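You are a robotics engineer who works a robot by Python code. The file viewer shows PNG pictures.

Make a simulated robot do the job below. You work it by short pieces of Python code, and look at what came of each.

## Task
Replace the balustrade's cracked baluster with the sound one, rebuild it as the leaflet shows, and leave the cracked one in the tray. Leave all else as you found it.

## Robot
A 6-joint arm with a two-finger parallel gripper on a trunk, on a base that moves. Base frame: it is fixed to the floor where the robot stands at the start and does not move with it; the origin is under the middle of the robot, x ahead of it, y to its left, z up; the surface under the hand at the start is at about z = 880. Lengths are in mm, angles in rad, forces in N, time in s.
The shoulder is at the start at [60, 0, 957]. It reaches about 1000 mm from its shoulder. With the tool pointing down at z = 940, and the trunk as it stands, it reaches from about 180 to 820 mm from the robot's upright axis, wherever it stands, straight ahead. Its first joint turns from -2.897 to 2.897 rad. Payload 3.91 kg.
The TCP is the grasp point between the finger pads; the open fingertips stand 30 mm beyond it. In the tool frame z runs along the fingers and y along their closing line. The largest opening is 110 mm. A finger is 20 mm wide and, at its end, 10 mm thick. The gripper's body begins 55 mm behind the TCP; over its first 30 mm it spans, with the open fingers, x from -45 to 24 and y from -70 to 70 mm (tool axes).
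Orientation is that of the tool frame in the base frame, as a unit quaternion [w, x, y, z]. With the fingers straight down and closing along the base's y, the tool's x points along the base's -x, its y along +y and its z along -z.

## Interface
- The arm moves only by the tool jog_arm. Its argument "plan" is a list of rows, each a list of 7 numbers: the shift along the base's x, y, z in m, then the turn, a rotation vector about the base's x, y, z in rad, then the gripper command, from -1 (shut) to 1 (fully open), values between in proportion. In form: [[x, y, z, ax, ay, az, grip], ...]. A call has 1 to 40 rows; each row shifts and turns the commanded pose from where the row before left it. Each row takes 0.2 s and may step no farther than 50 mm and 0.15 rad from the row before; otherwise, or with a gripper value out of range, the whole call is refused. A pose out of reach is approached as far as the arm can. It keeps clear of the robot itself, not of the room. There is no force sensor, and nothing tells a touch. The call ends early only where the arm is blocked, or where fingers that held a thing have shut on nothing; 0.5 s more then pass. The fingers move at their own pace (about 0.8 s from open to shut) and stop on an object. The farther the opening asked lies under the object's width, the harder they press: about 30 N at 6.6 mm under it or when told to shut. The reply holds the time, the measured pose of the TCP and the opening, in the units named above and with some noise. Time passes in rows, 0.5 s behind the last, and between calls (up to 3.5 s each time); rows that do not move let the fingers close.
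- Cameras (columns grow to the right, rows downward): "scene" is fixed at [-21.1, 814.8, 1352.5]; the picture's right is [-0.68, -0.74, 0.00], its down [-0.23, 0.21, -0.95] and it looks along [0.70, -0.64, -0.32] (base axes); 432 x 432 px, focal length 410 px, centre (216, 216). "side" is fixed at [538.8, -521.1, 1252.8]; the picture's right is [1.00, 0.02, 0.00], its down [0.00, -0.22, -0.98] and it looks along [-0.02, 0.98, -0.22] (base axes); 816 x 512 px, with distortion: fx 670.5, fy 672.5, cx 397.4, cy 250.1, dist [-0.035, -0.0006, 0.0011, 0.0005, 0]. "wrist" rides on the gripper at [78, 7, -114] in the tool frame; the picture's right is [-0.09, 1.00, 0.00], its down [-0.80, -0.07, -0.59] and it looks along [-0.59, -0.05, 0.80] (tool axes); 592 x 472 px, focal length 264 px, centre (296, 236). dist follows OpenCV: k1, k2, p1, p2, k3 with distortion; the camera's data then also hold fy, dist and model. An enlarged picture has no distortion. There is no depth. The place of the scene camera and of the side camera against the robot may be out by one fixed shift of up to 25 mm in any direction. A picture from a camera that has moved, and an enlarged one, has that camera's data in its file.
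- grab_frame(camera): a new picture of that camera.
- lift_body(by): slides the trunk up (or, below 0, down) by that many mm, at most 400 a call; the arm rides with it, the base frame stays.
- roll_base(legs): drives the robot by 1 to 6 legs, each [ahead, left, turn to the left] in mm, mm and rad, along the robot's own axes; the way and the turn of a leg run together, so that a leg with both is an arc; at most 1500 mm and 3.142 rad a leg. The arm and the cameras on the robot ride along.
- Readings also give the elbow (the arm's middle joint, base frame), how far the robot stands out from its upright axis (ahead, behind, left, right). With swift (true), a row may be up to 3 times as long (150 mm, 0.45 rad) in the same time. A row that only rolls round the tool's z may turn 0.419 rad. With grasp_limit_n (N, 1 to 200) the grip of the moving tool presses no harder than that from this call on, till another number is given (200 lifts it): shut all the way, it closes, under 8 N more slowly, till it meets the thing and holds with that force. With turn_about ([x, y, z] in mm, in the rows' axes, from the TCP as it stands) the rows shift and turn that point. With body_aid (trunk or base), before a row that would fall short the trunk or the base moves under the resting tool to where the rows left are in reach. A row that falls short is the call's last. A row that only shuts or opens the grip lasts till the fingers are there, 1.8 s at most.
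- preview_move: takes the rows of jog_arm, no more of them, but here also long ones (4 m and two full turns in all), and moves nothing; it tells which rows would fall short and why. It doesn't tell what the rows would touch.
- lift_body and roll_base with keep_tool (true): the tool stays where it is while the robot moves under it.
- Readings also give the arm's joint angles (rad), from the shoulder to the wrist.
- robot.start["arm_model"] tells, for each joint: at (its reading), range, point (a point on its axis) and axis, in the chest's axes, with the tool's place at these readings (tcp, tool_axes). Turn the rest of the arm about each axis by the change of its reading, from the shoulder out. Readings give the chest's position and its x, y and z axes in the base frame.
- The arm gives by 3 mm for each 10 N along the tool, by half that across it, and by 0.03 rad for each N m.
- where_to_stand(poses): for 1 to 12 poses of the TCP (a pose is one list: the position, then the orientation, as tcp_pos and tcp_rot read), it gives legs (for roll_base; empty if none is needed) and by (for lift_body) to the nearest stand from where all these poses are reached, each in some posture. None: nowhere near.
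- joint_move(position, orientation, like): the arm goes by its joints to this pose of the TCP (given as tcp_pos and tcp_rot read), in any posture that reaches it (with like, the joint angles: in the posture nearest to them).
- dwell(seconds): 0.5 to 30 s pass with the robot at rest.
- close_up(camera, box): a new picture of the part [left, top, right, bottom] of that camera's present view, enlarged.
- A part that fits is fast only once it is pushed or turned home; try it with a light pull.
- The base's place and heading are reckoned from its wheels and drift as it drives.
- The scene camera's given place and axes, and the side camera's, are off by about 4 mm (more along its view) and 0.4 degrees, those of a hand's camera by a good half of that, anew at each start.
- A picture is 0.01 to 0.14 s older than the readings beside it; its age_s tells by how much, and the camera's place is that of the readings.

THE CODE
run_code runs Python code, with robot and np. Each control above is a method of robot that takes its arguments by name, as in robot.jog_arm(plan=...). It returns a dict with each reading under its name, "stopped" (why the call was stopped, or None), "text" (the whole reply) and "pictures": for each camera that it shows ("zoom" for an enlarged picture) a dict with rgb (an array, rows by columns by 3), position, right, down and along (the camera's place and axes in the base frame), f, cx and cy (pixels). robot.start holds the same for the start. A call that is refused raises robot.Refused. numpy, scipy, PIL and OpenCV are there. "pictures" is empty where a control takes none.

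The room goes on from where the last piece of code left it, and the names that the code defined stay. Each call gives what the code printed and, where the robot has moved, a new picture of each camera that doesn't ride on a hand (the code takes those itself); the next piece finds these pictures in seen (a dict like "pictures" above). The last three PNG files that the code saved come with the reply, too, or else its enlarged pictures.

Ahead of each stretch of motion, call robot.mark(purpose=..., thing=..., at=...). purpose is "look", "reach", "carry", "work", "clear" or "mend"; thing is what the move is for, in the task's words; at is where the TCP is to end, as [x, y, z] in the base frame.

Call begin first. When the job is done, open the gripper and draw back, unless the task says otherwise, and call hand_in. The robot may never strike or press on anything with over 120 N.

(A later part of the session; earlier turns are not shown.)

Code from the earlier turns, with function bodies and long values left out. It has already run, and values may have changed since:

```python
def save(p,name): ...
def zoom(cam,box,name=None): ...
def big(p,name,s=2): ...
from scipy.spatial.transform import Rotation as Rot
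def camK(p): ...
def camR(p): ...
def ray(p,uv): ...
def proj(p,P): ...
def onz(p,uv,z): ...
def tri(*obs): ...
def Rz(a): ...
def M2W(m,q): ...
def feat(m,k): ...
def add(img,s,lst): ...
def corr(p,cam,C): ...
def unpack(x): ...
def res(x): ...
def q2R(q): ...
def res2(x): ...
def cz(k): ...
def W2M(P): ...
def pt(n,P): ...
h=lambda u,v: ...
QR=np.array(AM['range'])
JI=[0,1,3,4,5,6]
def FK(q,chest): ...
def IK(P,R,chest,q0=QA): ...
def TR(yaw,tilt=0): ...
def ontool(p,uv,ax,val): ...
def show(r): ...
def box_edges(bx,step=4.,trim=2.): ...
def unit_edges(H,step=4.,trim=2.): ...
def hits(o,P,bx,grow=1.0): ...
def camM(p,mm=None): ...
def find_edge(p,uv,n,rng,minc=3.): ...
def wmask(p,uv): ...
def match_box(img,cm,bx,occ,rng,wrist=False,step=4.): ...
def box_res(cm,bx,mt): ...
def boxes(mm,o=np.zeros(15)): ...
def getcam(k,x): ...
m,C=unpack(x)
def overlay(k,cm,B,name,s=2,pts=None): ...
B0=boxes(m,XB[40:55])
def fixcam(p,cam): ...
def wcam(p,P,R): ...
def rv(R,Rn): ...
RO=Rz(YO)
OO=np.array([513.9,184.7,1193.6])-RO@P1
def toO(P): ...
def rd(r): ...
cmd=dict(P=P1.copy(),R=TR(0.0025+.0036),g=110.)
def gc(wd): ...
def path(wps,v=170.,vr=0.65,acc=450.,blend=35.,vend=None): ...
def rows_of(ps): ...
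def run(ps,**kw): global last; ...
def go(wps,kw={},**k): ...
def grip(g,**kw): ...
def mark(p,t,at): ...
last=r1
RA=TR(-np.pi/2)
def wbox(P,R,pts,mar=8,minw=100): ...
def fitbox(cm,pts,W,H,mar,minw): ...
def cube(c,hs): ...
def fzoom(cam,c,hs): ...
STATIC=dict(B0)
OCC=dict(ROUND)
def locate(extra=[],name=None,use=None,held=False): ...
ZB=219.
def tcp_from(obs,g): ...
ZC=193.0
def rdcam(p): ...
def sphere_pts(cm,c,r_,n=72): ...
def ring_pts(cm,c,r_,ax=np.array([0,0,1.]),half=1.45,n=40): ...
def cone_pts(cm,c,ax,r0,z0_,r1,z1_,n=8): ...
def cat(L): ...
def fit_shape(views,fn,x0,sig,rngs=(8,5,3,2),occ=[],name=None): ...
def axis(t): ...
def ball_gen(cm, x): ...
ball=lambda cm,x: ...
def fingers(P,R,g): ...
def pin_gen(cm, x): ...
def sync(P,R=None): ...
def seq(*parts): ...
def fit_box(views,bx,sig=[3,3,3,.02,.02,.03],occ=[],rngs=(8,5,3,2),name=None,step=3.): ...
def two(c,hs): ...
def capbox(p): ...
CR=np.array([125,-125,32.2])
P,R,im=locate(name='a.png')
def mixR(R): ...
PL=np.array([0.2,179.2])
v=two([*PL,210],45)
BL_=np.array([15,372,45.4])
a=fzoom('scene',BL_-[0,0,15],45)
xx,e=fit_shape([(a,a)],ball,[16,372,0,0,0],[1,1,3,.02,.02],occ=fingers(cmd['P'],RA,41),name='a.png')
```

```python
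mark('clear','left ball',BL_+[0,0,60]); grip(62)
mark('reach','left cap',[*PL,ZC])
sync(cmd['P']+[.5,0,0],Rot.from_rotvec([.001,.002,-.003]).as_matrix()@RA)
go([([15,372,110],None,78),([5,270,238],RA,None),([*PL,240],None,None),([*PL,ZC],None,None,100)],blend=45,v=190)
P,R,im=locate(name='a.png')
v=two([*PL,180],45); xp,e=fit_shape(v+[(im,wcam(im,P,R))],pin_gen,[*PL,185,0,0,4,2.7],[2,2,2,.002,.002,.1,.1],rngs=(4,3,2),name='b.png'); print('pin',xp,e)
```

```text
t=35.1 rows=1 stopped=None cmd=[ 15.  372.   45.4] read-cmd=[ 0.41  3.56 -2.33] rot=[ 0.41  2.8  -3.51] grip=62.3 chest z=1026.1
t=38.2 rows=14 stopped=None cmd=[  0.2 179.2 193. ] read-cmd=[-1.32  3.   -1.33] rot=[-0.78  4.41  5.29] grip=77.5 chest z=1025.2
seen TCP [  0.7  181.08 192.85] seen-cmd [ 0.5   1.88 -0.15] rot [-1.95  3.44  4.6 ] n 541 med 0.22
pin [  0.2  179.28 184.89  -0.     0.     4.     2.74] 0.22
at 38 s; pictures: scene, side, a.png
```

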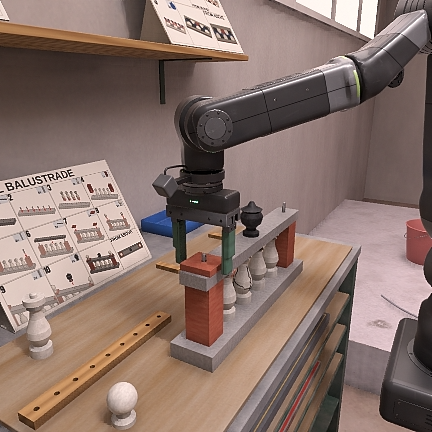

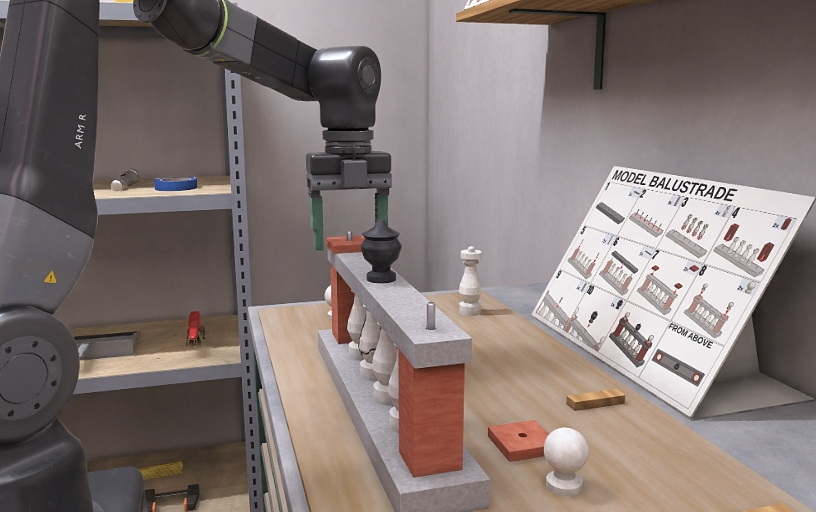

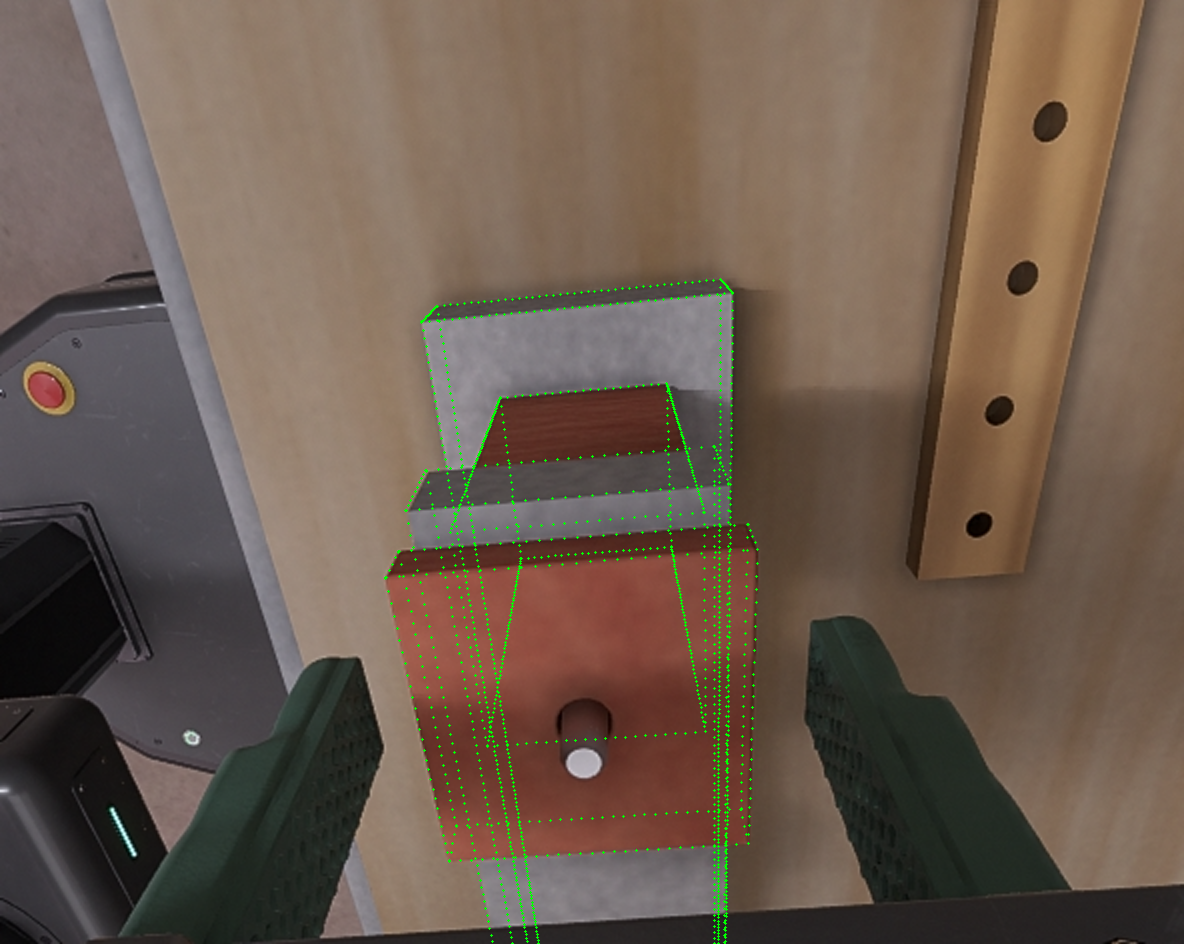

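```python
sync(P+[.2,0,-.3],mixR(R))
run(seq(('p',[([*PL,ZC+.4],RA,None,30)]),('g',0)))
CL=np.array([15,295,32.5]); mark('carry','left cap',CL); STATIC.pop('capL')
b=fit_box(two([*PL,170],45),B0['capL'],occ=fingers(cmd['P'],RA,57)+[OCC['urn']]); d=box_edges(b)[0]-box_edges(B0['capL'])[0]; sync(cmd['P']+[d[0],d[1],0])
go([([*PL,ZC+2.4],None,None,40),([*PL,ZC+38],None,None,50)])
b=fit_box(two([*PL,190],45),capbox([*PL,m['zr1']+38]),occ=fingers(cmd['P'],RA,57)+[OCC['urn']],name='a.png')
```

```text
t=39.7 rows=2 stopped=None cmd=[  0.2 179.2 193.4] read-cmd=[-0.79  0.96 -0.13] rot=[ 1.19 -1.61  0.89] grip=57.3 chest z=1025.3
box centre [ -0.22 179.73 166.9 ] bottom 161.34 rot [ 4.73 -4.63  1.58] n 117 med 0.34
t=41.1 rows=5 stopped=None cmd=[  0.2 179.2 231. ] read-cmd=[-1.5   0.34 -0.43] rot=[-0.41 -2.8   0.89] grip=57.3 chest z=1025.2
box centre [ -0.89 180.27 203.2 ] bottom 197.64 rot [ 5.85 -3.63  5.41] n 157 med 0.28
at 41 s; pictures: scene, side, a.png
```

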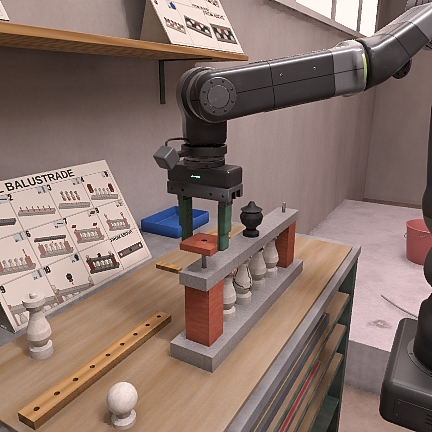

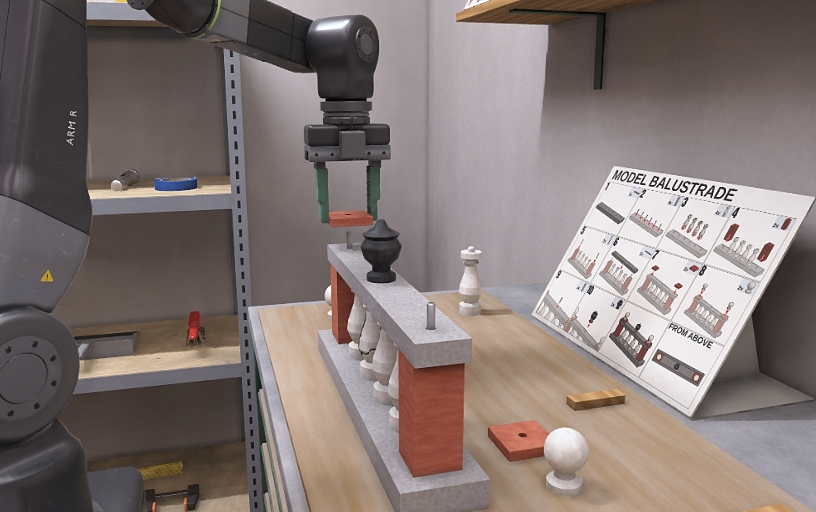

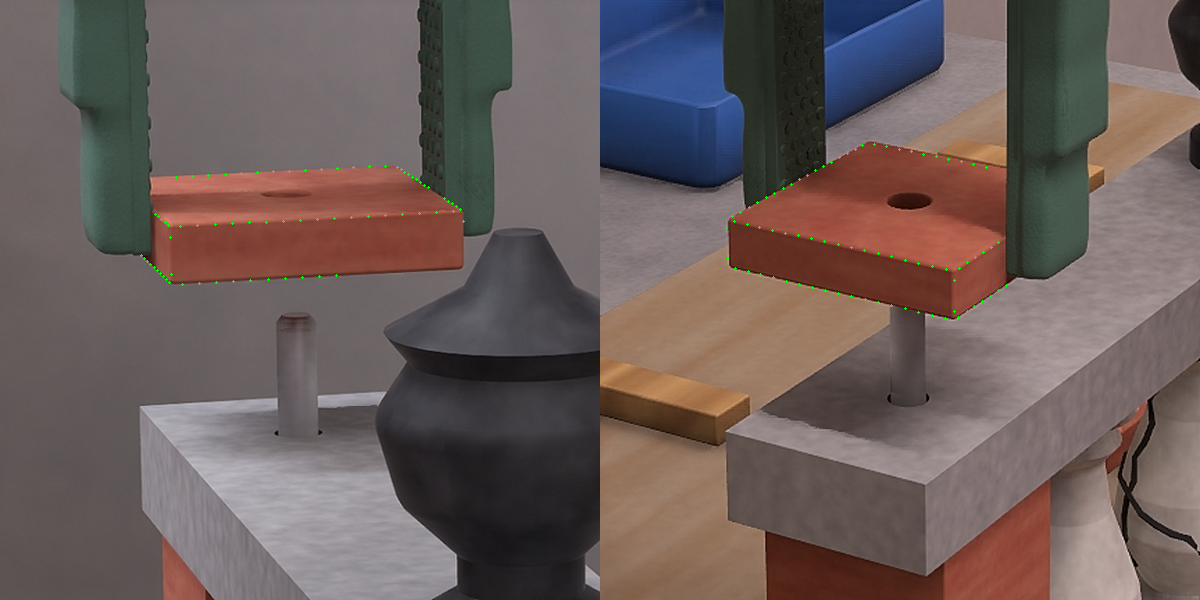

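```python
CL=np.array([15,298,33.3]); mark('carry','left cap',CL)
go([([15,298,234],None,None),(CL+[0,0,14],None,None),(CL,None,None,35)],blend=45)
a=fzoom('scene',CL-[0,0,20],45)
b=fit_box([(a,a)],capbox([14,299,0]),sig=[1,1,2,.01,.01,.02],occ=fingers(cmd['P'],RA,57)+[(15,372,0,59,21,21,0.)],name='a.png')
```

```text
t=44.4 rows=14 stopped=None cmd=[ 15.  298.   33.3] read-cmd=[-2.14 -0.53 -1.33] rot=[-0.41 -2.8   0.89] grip=57.3 chest z=1025.3
box centre [ 13.08 297.77   6.27] bottom 0.71 rot [-3.99 -0.68  1.44] n 55 med 0.21
at 44 s; pictures: scene, side, a.png
```

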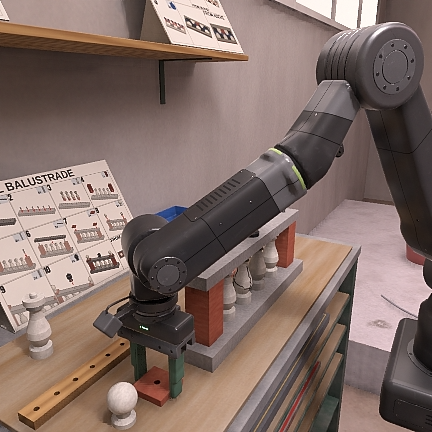

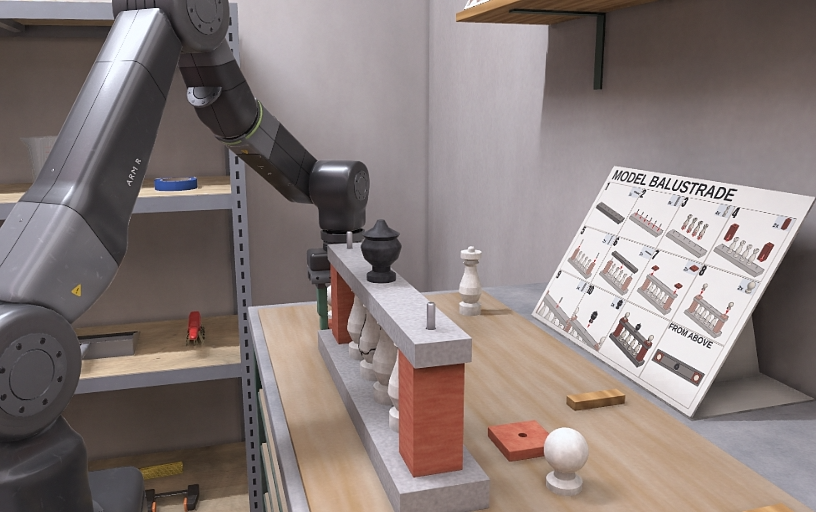

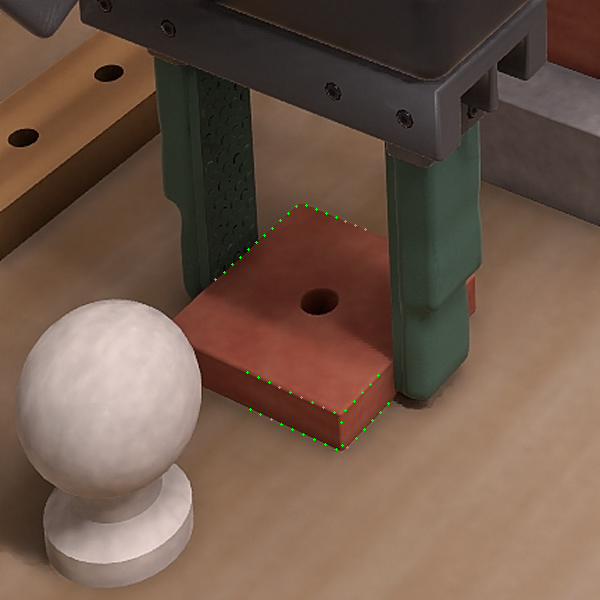

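```python
ZR=179.5
mark('clear','left cap',CL+[0,0,60]); grip(76)
mark('reach','top rail',[0,0,ZR])
sync(cmd['P']+[-1,0,0],Rot.from_rotvec([0,-.003,.001]).as_matrix()@RA)
go([([15,298,240],None,80),([0,0,235],RA,None),([0,0,189],None,None,80)],blend=55,v=200)
P,R,im=locate(name='a.png')
v=two([0,0,195],55); save(v[0][0],'b.png'); big(v[1][0],'c.png')
```

```text
t=45.1 rows=1 stopped=None cmd=[ 15.  298.   33.3] read-cmd=[-1.23 -0.28 -0.83] rot=[ 0.   -0.    0.89] grip=76.0 chest z=1025.4
t=49.3 rows=19 stopped=None cmd=[  0.   0. 189.] read-cmd=[-0.53  0.6   0.27] rot=[0.   0.   0.89] grip=80.2 chest z=1026.4
seen TCP [ -0.06   0.6  190.76] seen-cmd [-0.06  0.6   1.76] rot [ 0.1  -0.01 -0.25] n 108 med 0.11
at 49 s; pictures: scene, side, a.png, b.png, c.png
```

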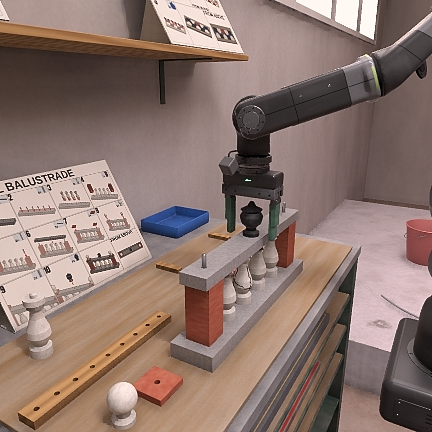

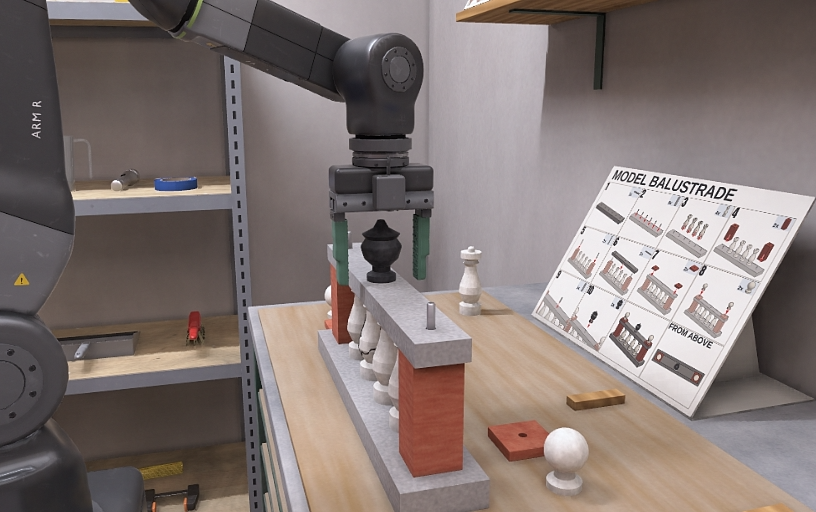

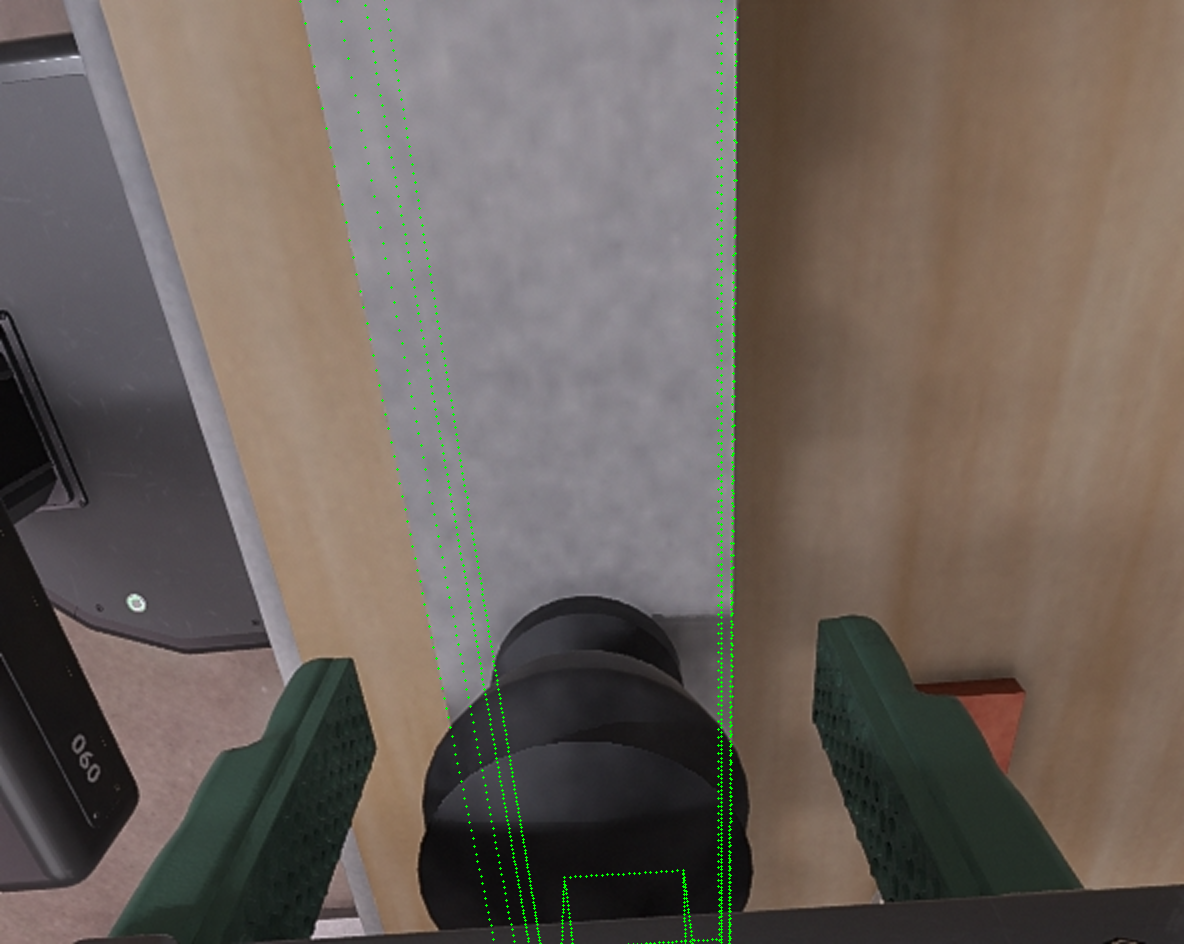

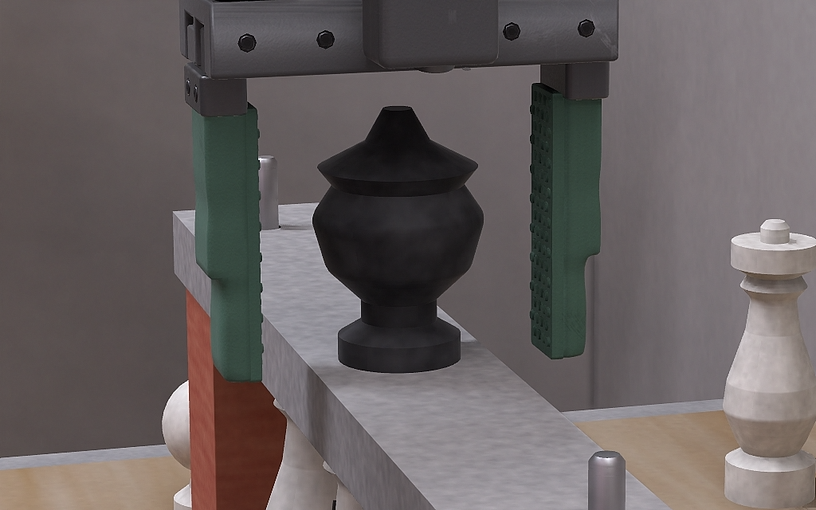

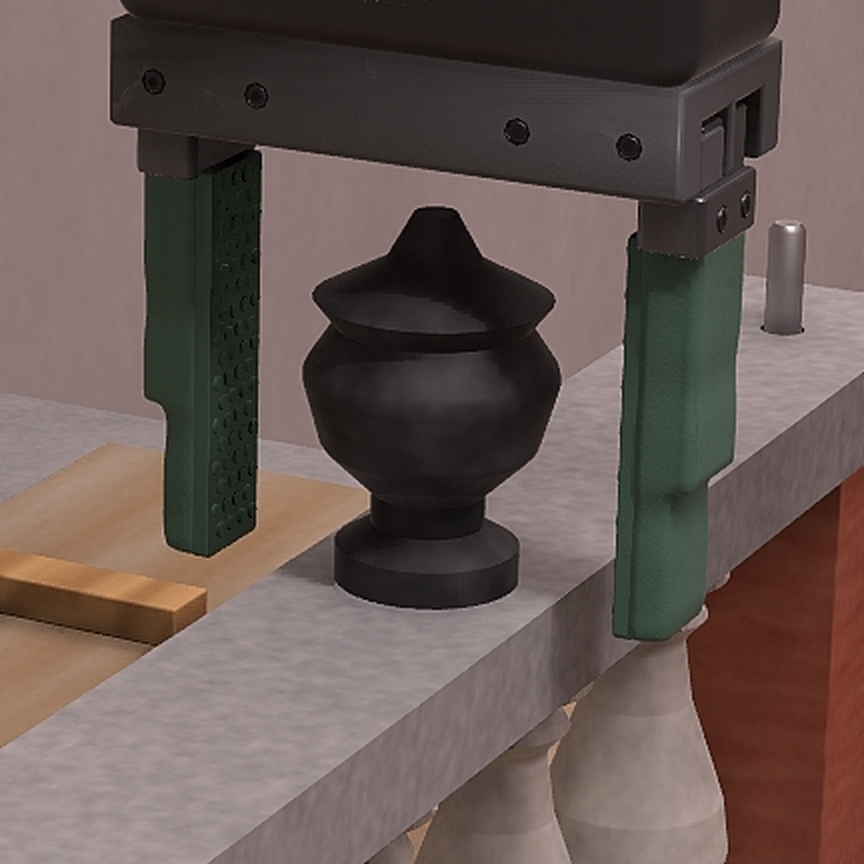

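```python
sd,sc=v[0][0],v[1][0]
Pf=tcp_from([(sd,(-10,1),(552,359)),(sd,(-10,-1),(262,381)),(sc,(10,1),h(206,558)),(sc,(-10,1),h(255,528)),(sc,(10,-1),h(612,636))],80.2)
def urn_gen(cm,x):
    c=x[:3];ax=axis(x[3:5]); return cat([ring_pts(cm,c,16.9,ax),cone_pts(cm,c,ax,16.9,0,16.9,7.5,5),ring_pts(cm,c+ax*x[5],4.2,ax,3.1,20),cone_pts(cm,c,ax,9,x[5]-9.5,4.2,x[5],6)])
xu,e=fit_shape(v,urn_gen,[0,0,161.6,0,0,69],[2,2,2,.002,.002,2],rngs=(4,3,2)); print('urn',xu,e)
sync((Pf*2+P)/3,mixR(R))
run(seq(('p',[([0,0,ZR],RA,None,30)]),('g',0)))
STATIC.pop('rail'); OCC.pop('urn')
def railbox(p): return (p[0],p[1],p[2],p[2]+m['zr1']-m['zr0'],m['RW'],m['RL'],0.)
def rail_fit(p,name='a.png',**k):
    vv=two([p[0],p[1]+170,p[2]+5],50)+two([p[0],p[1]-170,p[2]+5],50)
    b=fit_box(vv,railbox(p),occ=fingers(cmd['P'],RA,last['grip_width'])+[(p[0],p[1],p[2]+22,p[2]+90,23,23,0.)],name=name,sig=[3,3,3,.02,.02,.02],**k)
    c,R,H=box_edges(b); print(' hole L',c+R@[0.2,179.3,-H[2]],' hole R',c+R@[0.2,-179.2,-H[2]]); return b,vv
b,vv=rail_fit([0,0,m['zr0']])
v=two([0,0,195],55); save(v[0][0],'b.png')
```

```text
TCP by fingers [  0.16  -0.53 190.34] [ 0.16 -0.53  1.34] [-2.3 -0.3  2.7 -0.3  1.7  0.4  1.9 -0.2 -2.6  0.5]
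urn [  0.18  -0.04 161.15   0.    -0.    69.58] 0.13
t=51.2 rows=4 stopped=None cmd=[  0.    0.  179.5] read-cmd=[-0.32 -0.41 -2.53] rot=[0.41 2.8  0.89] grip=51.8 chest z=1026.5
box centre [ -0.11   0.21 150.45] bottom 139.59 rot [ 0.8  -0.15  0.72] n 814 med 0.08
 hole L [ -0.04 179.52 139.74]  hole R [   0.22 -178.98  139.45]
at 51 s; pictures: scene, side, a.png, b.png
```

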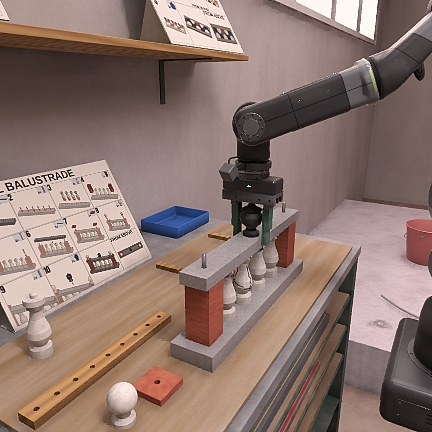

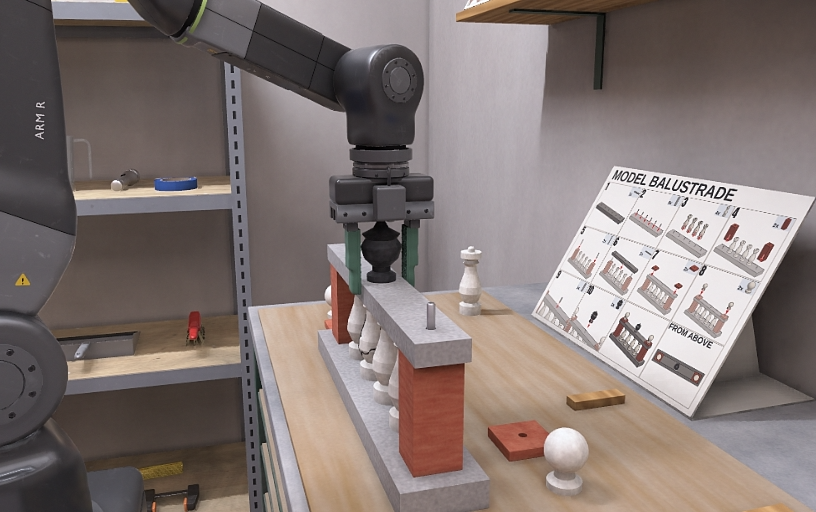

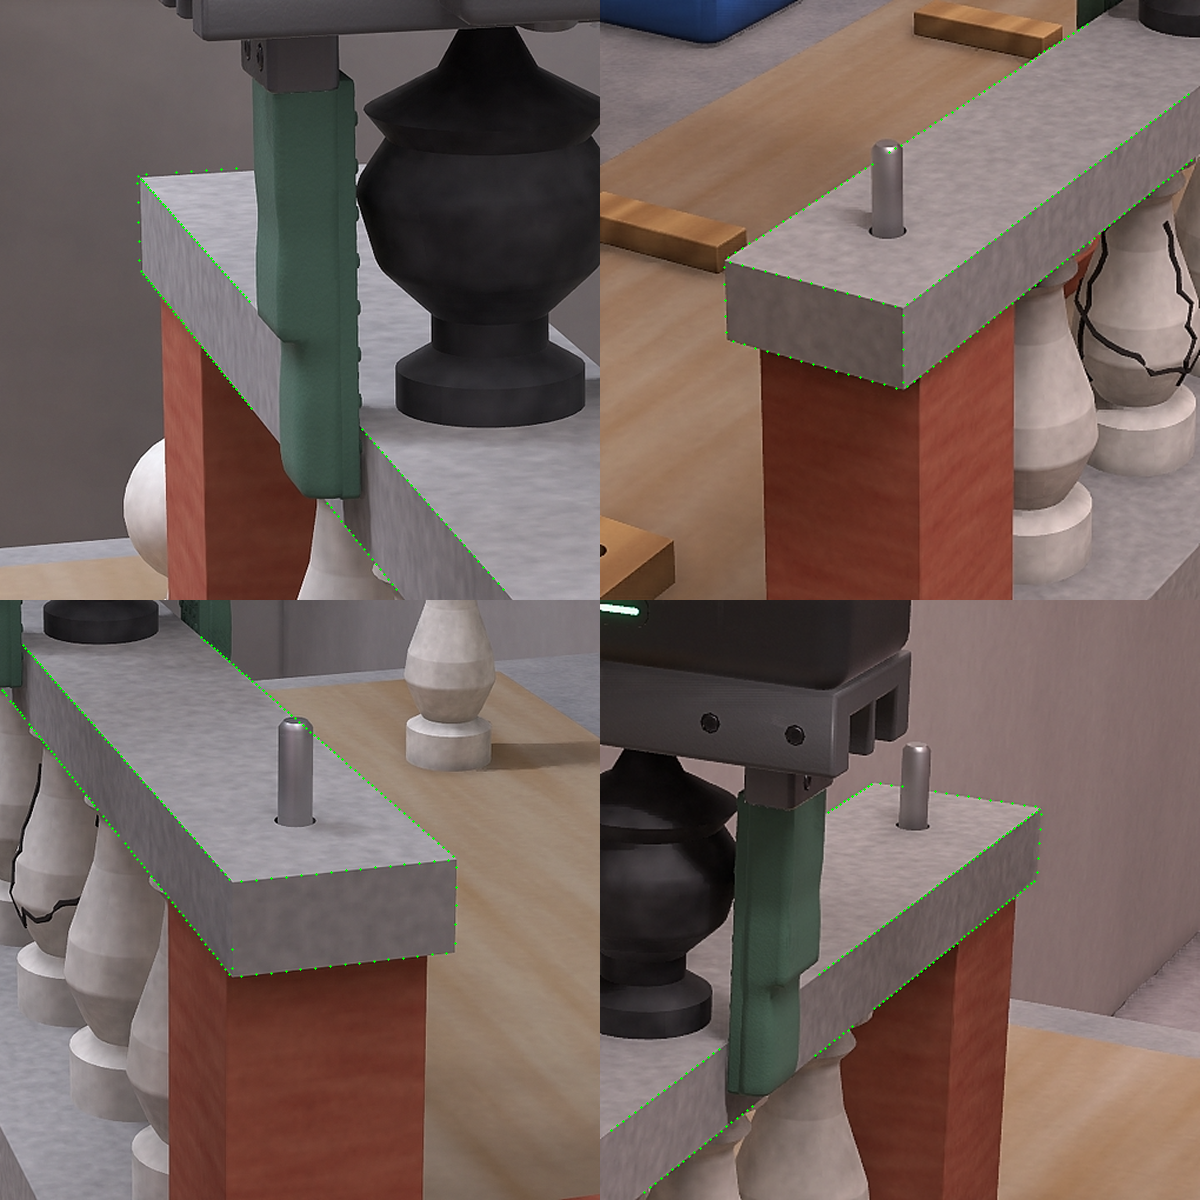

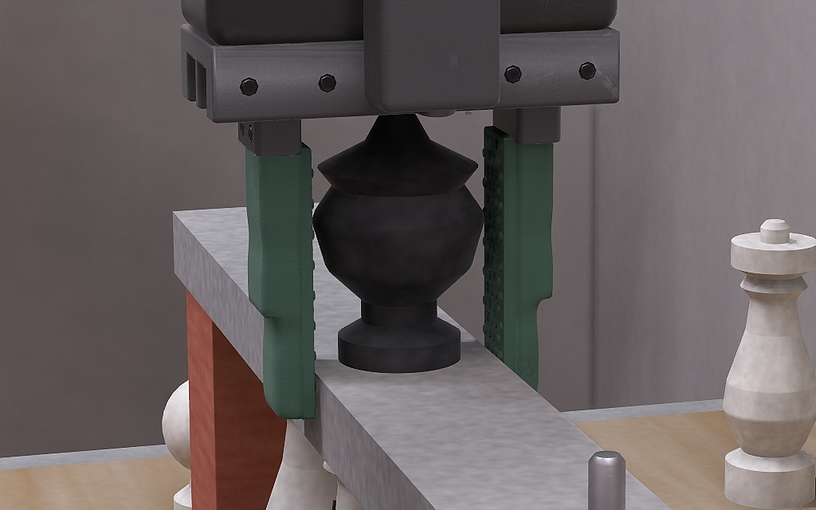

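```python
RR=np.array([253.5,-189,12+ZR-m['zr0']]); mark('carry','top rail',RR)
go([([0,0,ZR+22],None,None,28)])
b,vv=rail_fit([0,0,m['zr0']+20.5])
```

```text
t=53.2 rows=5 stopped=None cmd=[  0.    0.  201.5] read-cmd=[-1.33 -0.31 -1.93] rot=[-1.19  1.61  0.89] grip=51.8 chest z=1026.4
box centre [ -0.63   0.83 171.51] bottom 160.65 rot [-0.32  1.28  0.46] n 856 med 0.08
 hole L [ -0.53 180.13 160.59]  hole R [  -0.36 -178.37  160.71]
at 53 s; pictures: scene, side, a.png
```

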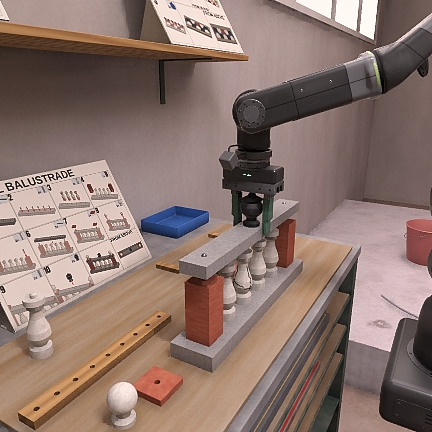

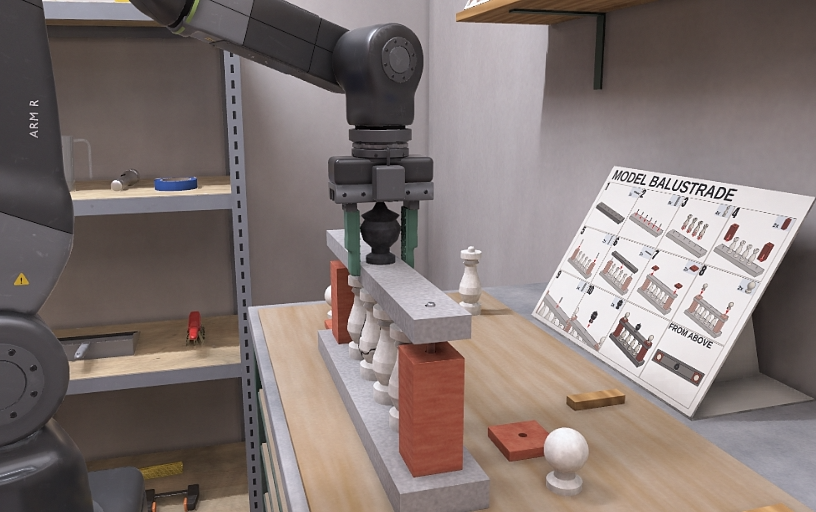

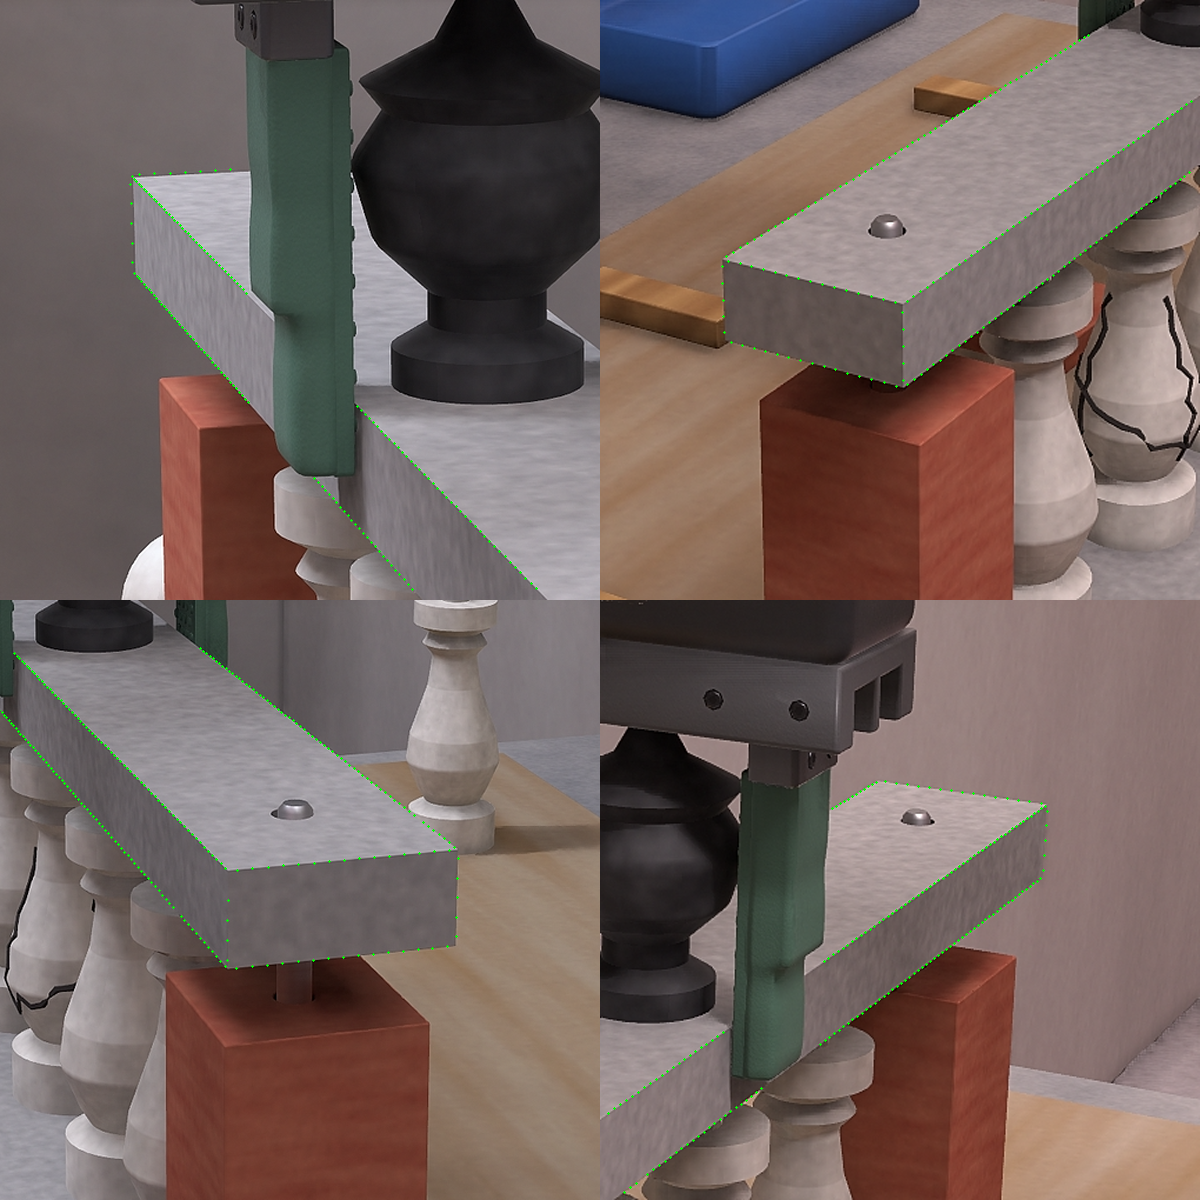

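```python
c=box_edges(b)[0]; sync([c[0],c[1],cmd['P'][2]])
go([([0,0,ZR+26],None,None,35),([0,0,ZR+62],None,None,45)])
b,vv=rail_fit([0,0,m['zr0']+61])
```

```text
t=54.8 rows=6 stopped=None cmd=[  0.    0.  241.5] read-cmd=[ 0.68 -0.92 -2.33] rot=[-1.19  1.61  0.89] grip=51.8 chest z=1026.4
box centre [  1.25  -0.33 211.16] bottom 200.31 rot [-1.23  0.77 -0.17] n 904 med 0.1
 hole L [  1.48 178.95 200.09]  hole R [   1.42 -179.55  200.53]
at 55 s; pictures: scene, side, a.png
```

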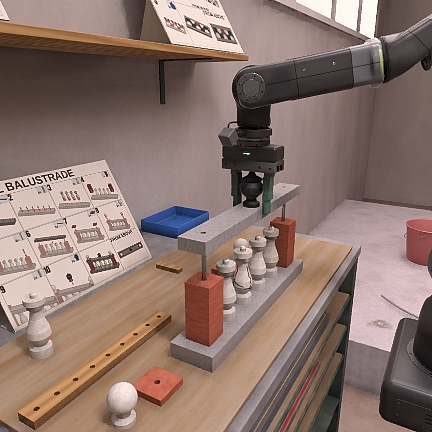

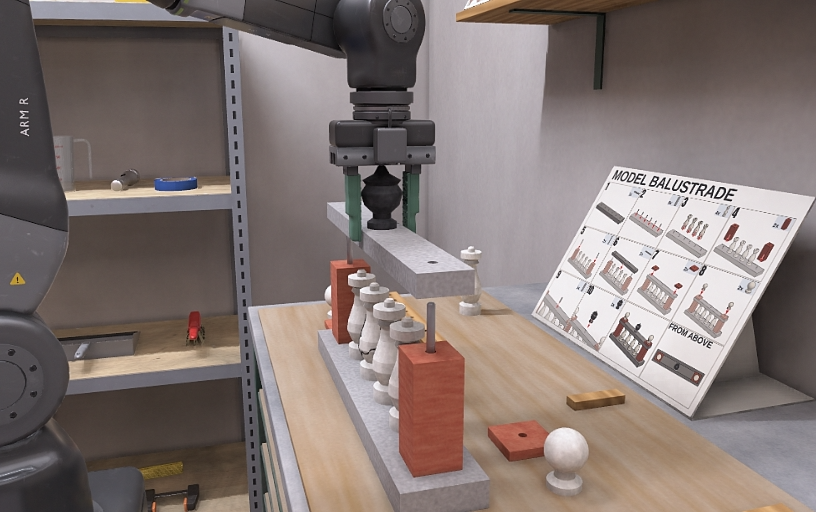

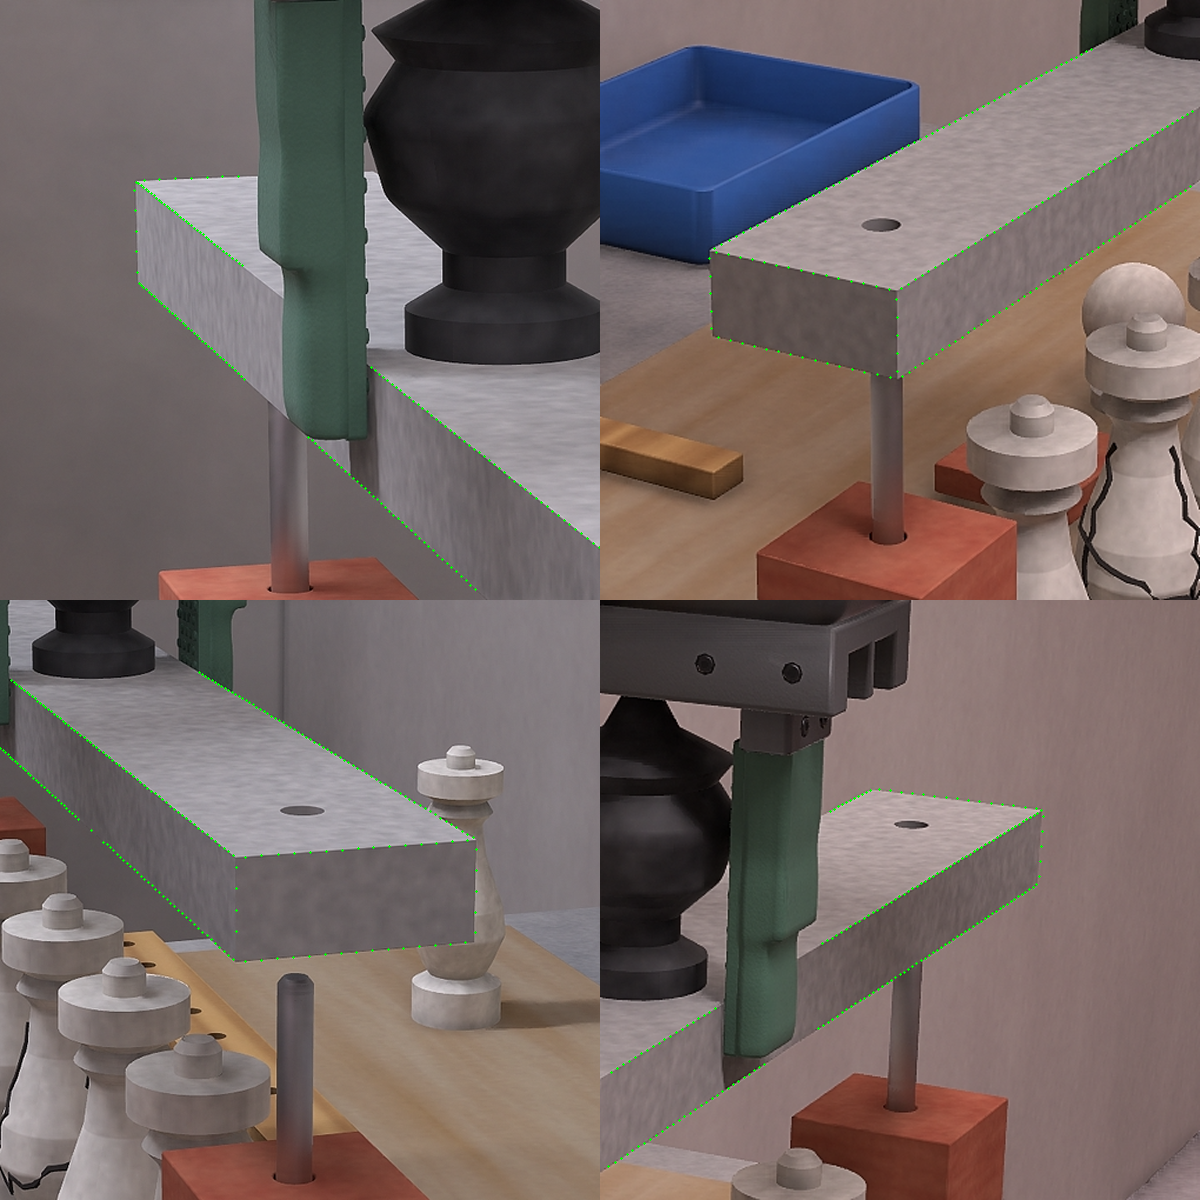

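```python
c=box_edges(b)[0]; sync([c[0],c[1],cmd['P'][2]])
RR=np.array([253.5,-189,53.0]); mark('carry','top rail',RR)
ps=path([([90,-55,248],None,None),([253.5,-189,170],None,None),(RR+[0,0,14],None,None),(RR,None,None,30)],blend=55,v=150,acc=300)
t=robot.preview_move(plan=rows_of(ps))['text']; print(t); assert 'every row is in reach' in t
run(ps)
a=fzoom('side',[253,-100,30],[50,130,40]); s_=fzoom('scene',[253,-30,25],60)
b=fit_box([(a,a),(s_,s_)],railbox([253.5,-189,12]),occ=fingers(cmd['P'],RA,52)+[(253,-189,34,103,23,23,0.)]+list(STATIC.values()),name='a.png')
save(fzoom('side',[253,-60,15],50),'b.png')
```

```text
every row is in reach
t=60.0 rows=20 stopped=None cmd=[ 253.5 -189.    53. ] read-cmd=[ 0.38  0.07 -1.13] rot=[ 0.41  2.8  -1.91] grip=51.8 chest z=1026.7
box centre [ 253.38 -187.49   22.95] bottom 12.09 rot [-0.91 -0.06 -0.64] n 494 med 0.07
at 60 s; pictures: scene, side, a.png, b.png
```

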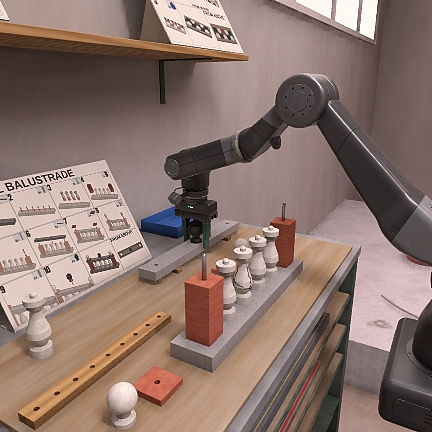

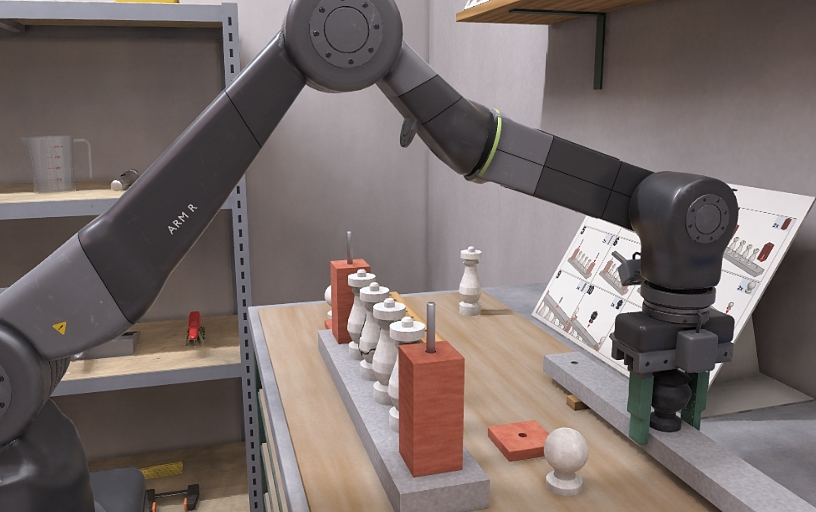

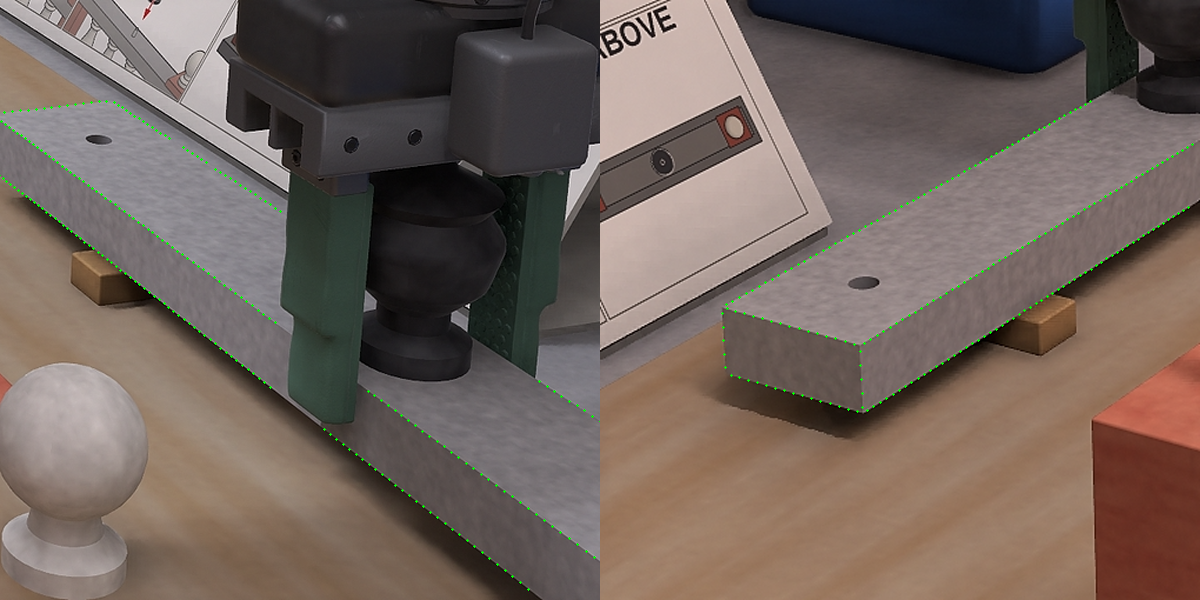

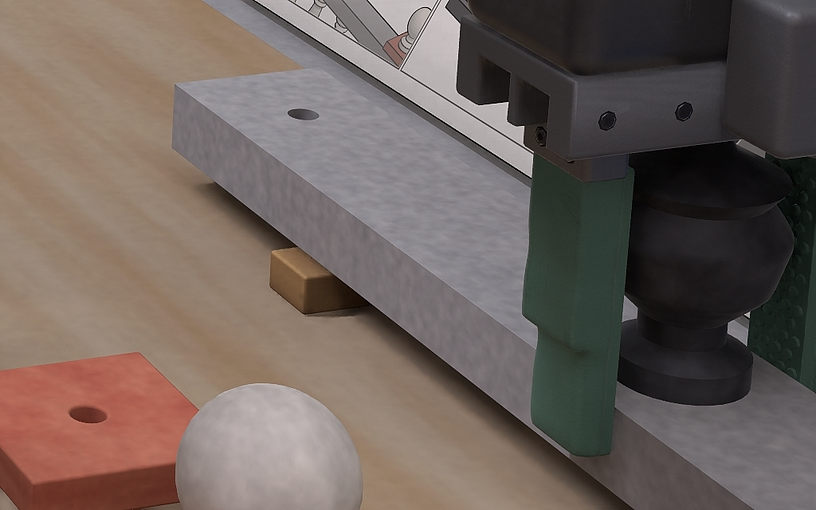

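```python
RAILREST=b
def bal_gen(cm,x,parts='fbhs'):
    c=x[:3];ax=axis(x[3:5]);rf,hf,rb,hb,rb2,hb2,rh,h0,h1,rs,hs,rt,ht=x[5:18]; L=[]
    if 'f' in parts: L+=[ring_pts(cm,c,rf,ax),ring_pts(cm,c+ax*hf,rf,ax),cone_pts(cm,c,ax,rf,0,rf,hf,10)]
    if 'b' in parts: L+=[cone_pts(cm,c,ax,rb,hb,rb2,hb2,6)]
    if 'h' in parts: L+=[ring_pts(cm,c+ax*h0,rh,ax,n=25),ring_pts(cm,c+ax*h1,rh,ax,2.6,50),cone_pts(cm,c,ax,rh,h0,rh,h1,6)]
    if 's' in parts: L+=[cone_pts(cm,c,ax,rs,h1,rs,hs,4),ring_pts(cm,c+ax*ht,rt,ax,3.1,14)]
    return cat(L)
v=two([244.3,329,59],[30,30,65])
xs,e=fit_shape(v,bal_gen,[244.3,329.2,-.5,0,0,19.1,16,20.4,38.3,19.1,50.5,18.1,99.3,109.7,6,115.6,3.7,118.3],[2,2,2,.001,.001,1,1,.5,.1,.5,.1,1,1,1,.5,.1,.5,1],name='a.png'); print(xs,e); LD=xs[5:]
bal=lambda cm,x: bal_gen(cm,np.r_[x,LD])
BALS={}
for i,bb in enumerate((-107.6,-35.9,35.9,107.6)):
    v=two([0,bb,88],[25,25,65]); oc=[(0,q,29,140,19,19,0.) for q in(-107.6,-35.9,35.9,107.6) if q!=bb]+[STATIC['postL'],STATIC['postR']]
    xx,e=fit_shape(v,bal,[0,bb,29.5,0,0],[2,2,1,.005,.005],occ=oc,rngs=(4,3,2),name='b.png' if i==2 else None); BALS[i]=xx; print(i,xx[:3],xx[3:]*1000,e)
CH=np.array([*(RO.T@(np.array(last['chest position'])-OO))]); print(CH)
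def joints(ps,q=None):
    q=np.array(last['joint angles']) if q is None else q
    for p,r_,g in ps:
        q,e=IK(p,r_,CH,np.clip(q,QR[:,0],QR[:,1])); print(p.round(),q[JI],round(e,1))
    return q
RK=TR(0.15,.55); HK=np.array([*BALS[2][:2],29.5+(LD[7]+LD[8])/2]); PK=HK-RK[:,2]*12
RT=TR(-.25,.55); PT=np.array([420,-322,-3+(LD[7]+LD[8])/2])-RT[:,2]*12
ps=seq(('p',[([253.5,-189,175],None,76),([80,-30,235],TR(-.2,.42),60),(PK+[0,0,75],RK,None),(PK,None,None,90)],dict(blend=45,v=200,vr=.7)),('p',[(PK+[0,0,60],None,None),([200,-135,248],TR(-.08,.55),None),([300,-222,245],TR(-.16,.55),None),(PT+[0,0,70],RT,None),(PT,None,None,60)],dict(v=200)))
joints(ps[::2])
```

```text
[244.09 328.53  -0.46   0.    -0.    18.9   15.92  20.35  38.3   18.85  50.5   17.84  99.5  109.49   5.98 115.6    3.85 117.95] 0.11
0 [   0.04 -104.66   29.72] [ 0.63 -0.03] 0.11
1 [  0.08 -35.    29.69] [0.49 0.04] 0.1
2 [ 0.1  34.83 29.68] [ 0.34 -1.04] 0.13
3 [  0.07 104.51  29.66] [ 0.78 -0.57] 0.12
[-448.68  -87.25  133.37]
[ 254. -189.   61.] [ 0.06  0.95  0.94 -0.    1.26  1.51] 0.0
[ 254. -189.  124.] [ 0.06  0.89  0.86 -0.    1.39  1.51] 0.0
[ 242. -179.  171.] [ 0.04  0.82  0.86 -0.01  1.45  1.49] 0.0
[ 215. -154.  188.] [-0.02  0.7   1.03 -0.07  1.34  1.31] 0.0
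[ 182. -123.  200.] [-0.09  0.58  1.21 -0.13  1.21  1.14] 0.0
[149. -93. 211.] [-0.17  0.47  1.37 -0.18  1.1   0.99] 0.0
[116. -63. 222.] [-0.25  0.36  1.51 -0.23  1.    0.84] 0.0
[ 83. -34. 230.] [-0.34  0.26  1.63 -0.27  0.91  0.7 ] 0.0
[ 32.   6. 226.] [-0.46  0.13  1.81 -0.3   0.77  0.64] 0.0
[ -0.  30. 209.] [-0.55  0.08  1.95 -0.35  0.63  0.63] 0.0
[ -6.  34. 181.] [-0.56  0.11  2.02 -0.42  0.54  0.73] 0.0
[ -6.  34. 149.] [-0.55  0.17  2.09 -0.53  0.42  0.84] 0.0
[ -6.  34. 153.] [-0.56  0.16  2.08 -0.51  0.43  0.82] 0.0
[  4.  25. 204.] [-0.53  0.09  1.95 -0.35  0.61  0.63] 0.0
[ 61. -21. 218.] [-0.35  0.17  1.8  -0.24  0.65  0.43] 0.0
[120. -69. 231.] [-0.2   0.28  1.63 -0.16  0.7   0.29] 0.0
[ 179. -117.  243.] [-0.09  0.39  1.43 -0.11  0.78  0.2 ] 0.0
[ 237. -167.  247.] [ 0.01  0.53  1.22 -0.07  0.85  0.14] 0.0
[ 295. -217.  243.] [ 0.08  0.68  0.99 -0.05  0.93  0.09] 0.0
[ 349. -264.  218.] [ 0.14  0.85  0.76 -0.04  0.98  0.07] 0.0
[ 396. -305.  191.] [ 0.18  1.03  0.5  -0.03  1.07  0.06] 0.0
[ 410. -317.  171.] [ 0.19  1.1   0.42 -0.03  1.08  0.06] 0.0
[ 414. -320.  151.] [ 0.2   1.12  0.43 -0.03  1.04  0.06] 0.0
[ 414. -320.  128.] [ 0.2   1.13  0.47 -0.03  0.99  0.06] 0.0
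[ 414. -320.  112.] [ 0.2   1.14  0.5  -0.03  0.96  0.06] 0.0
at 60 s; pictures: a.png, b.png
```

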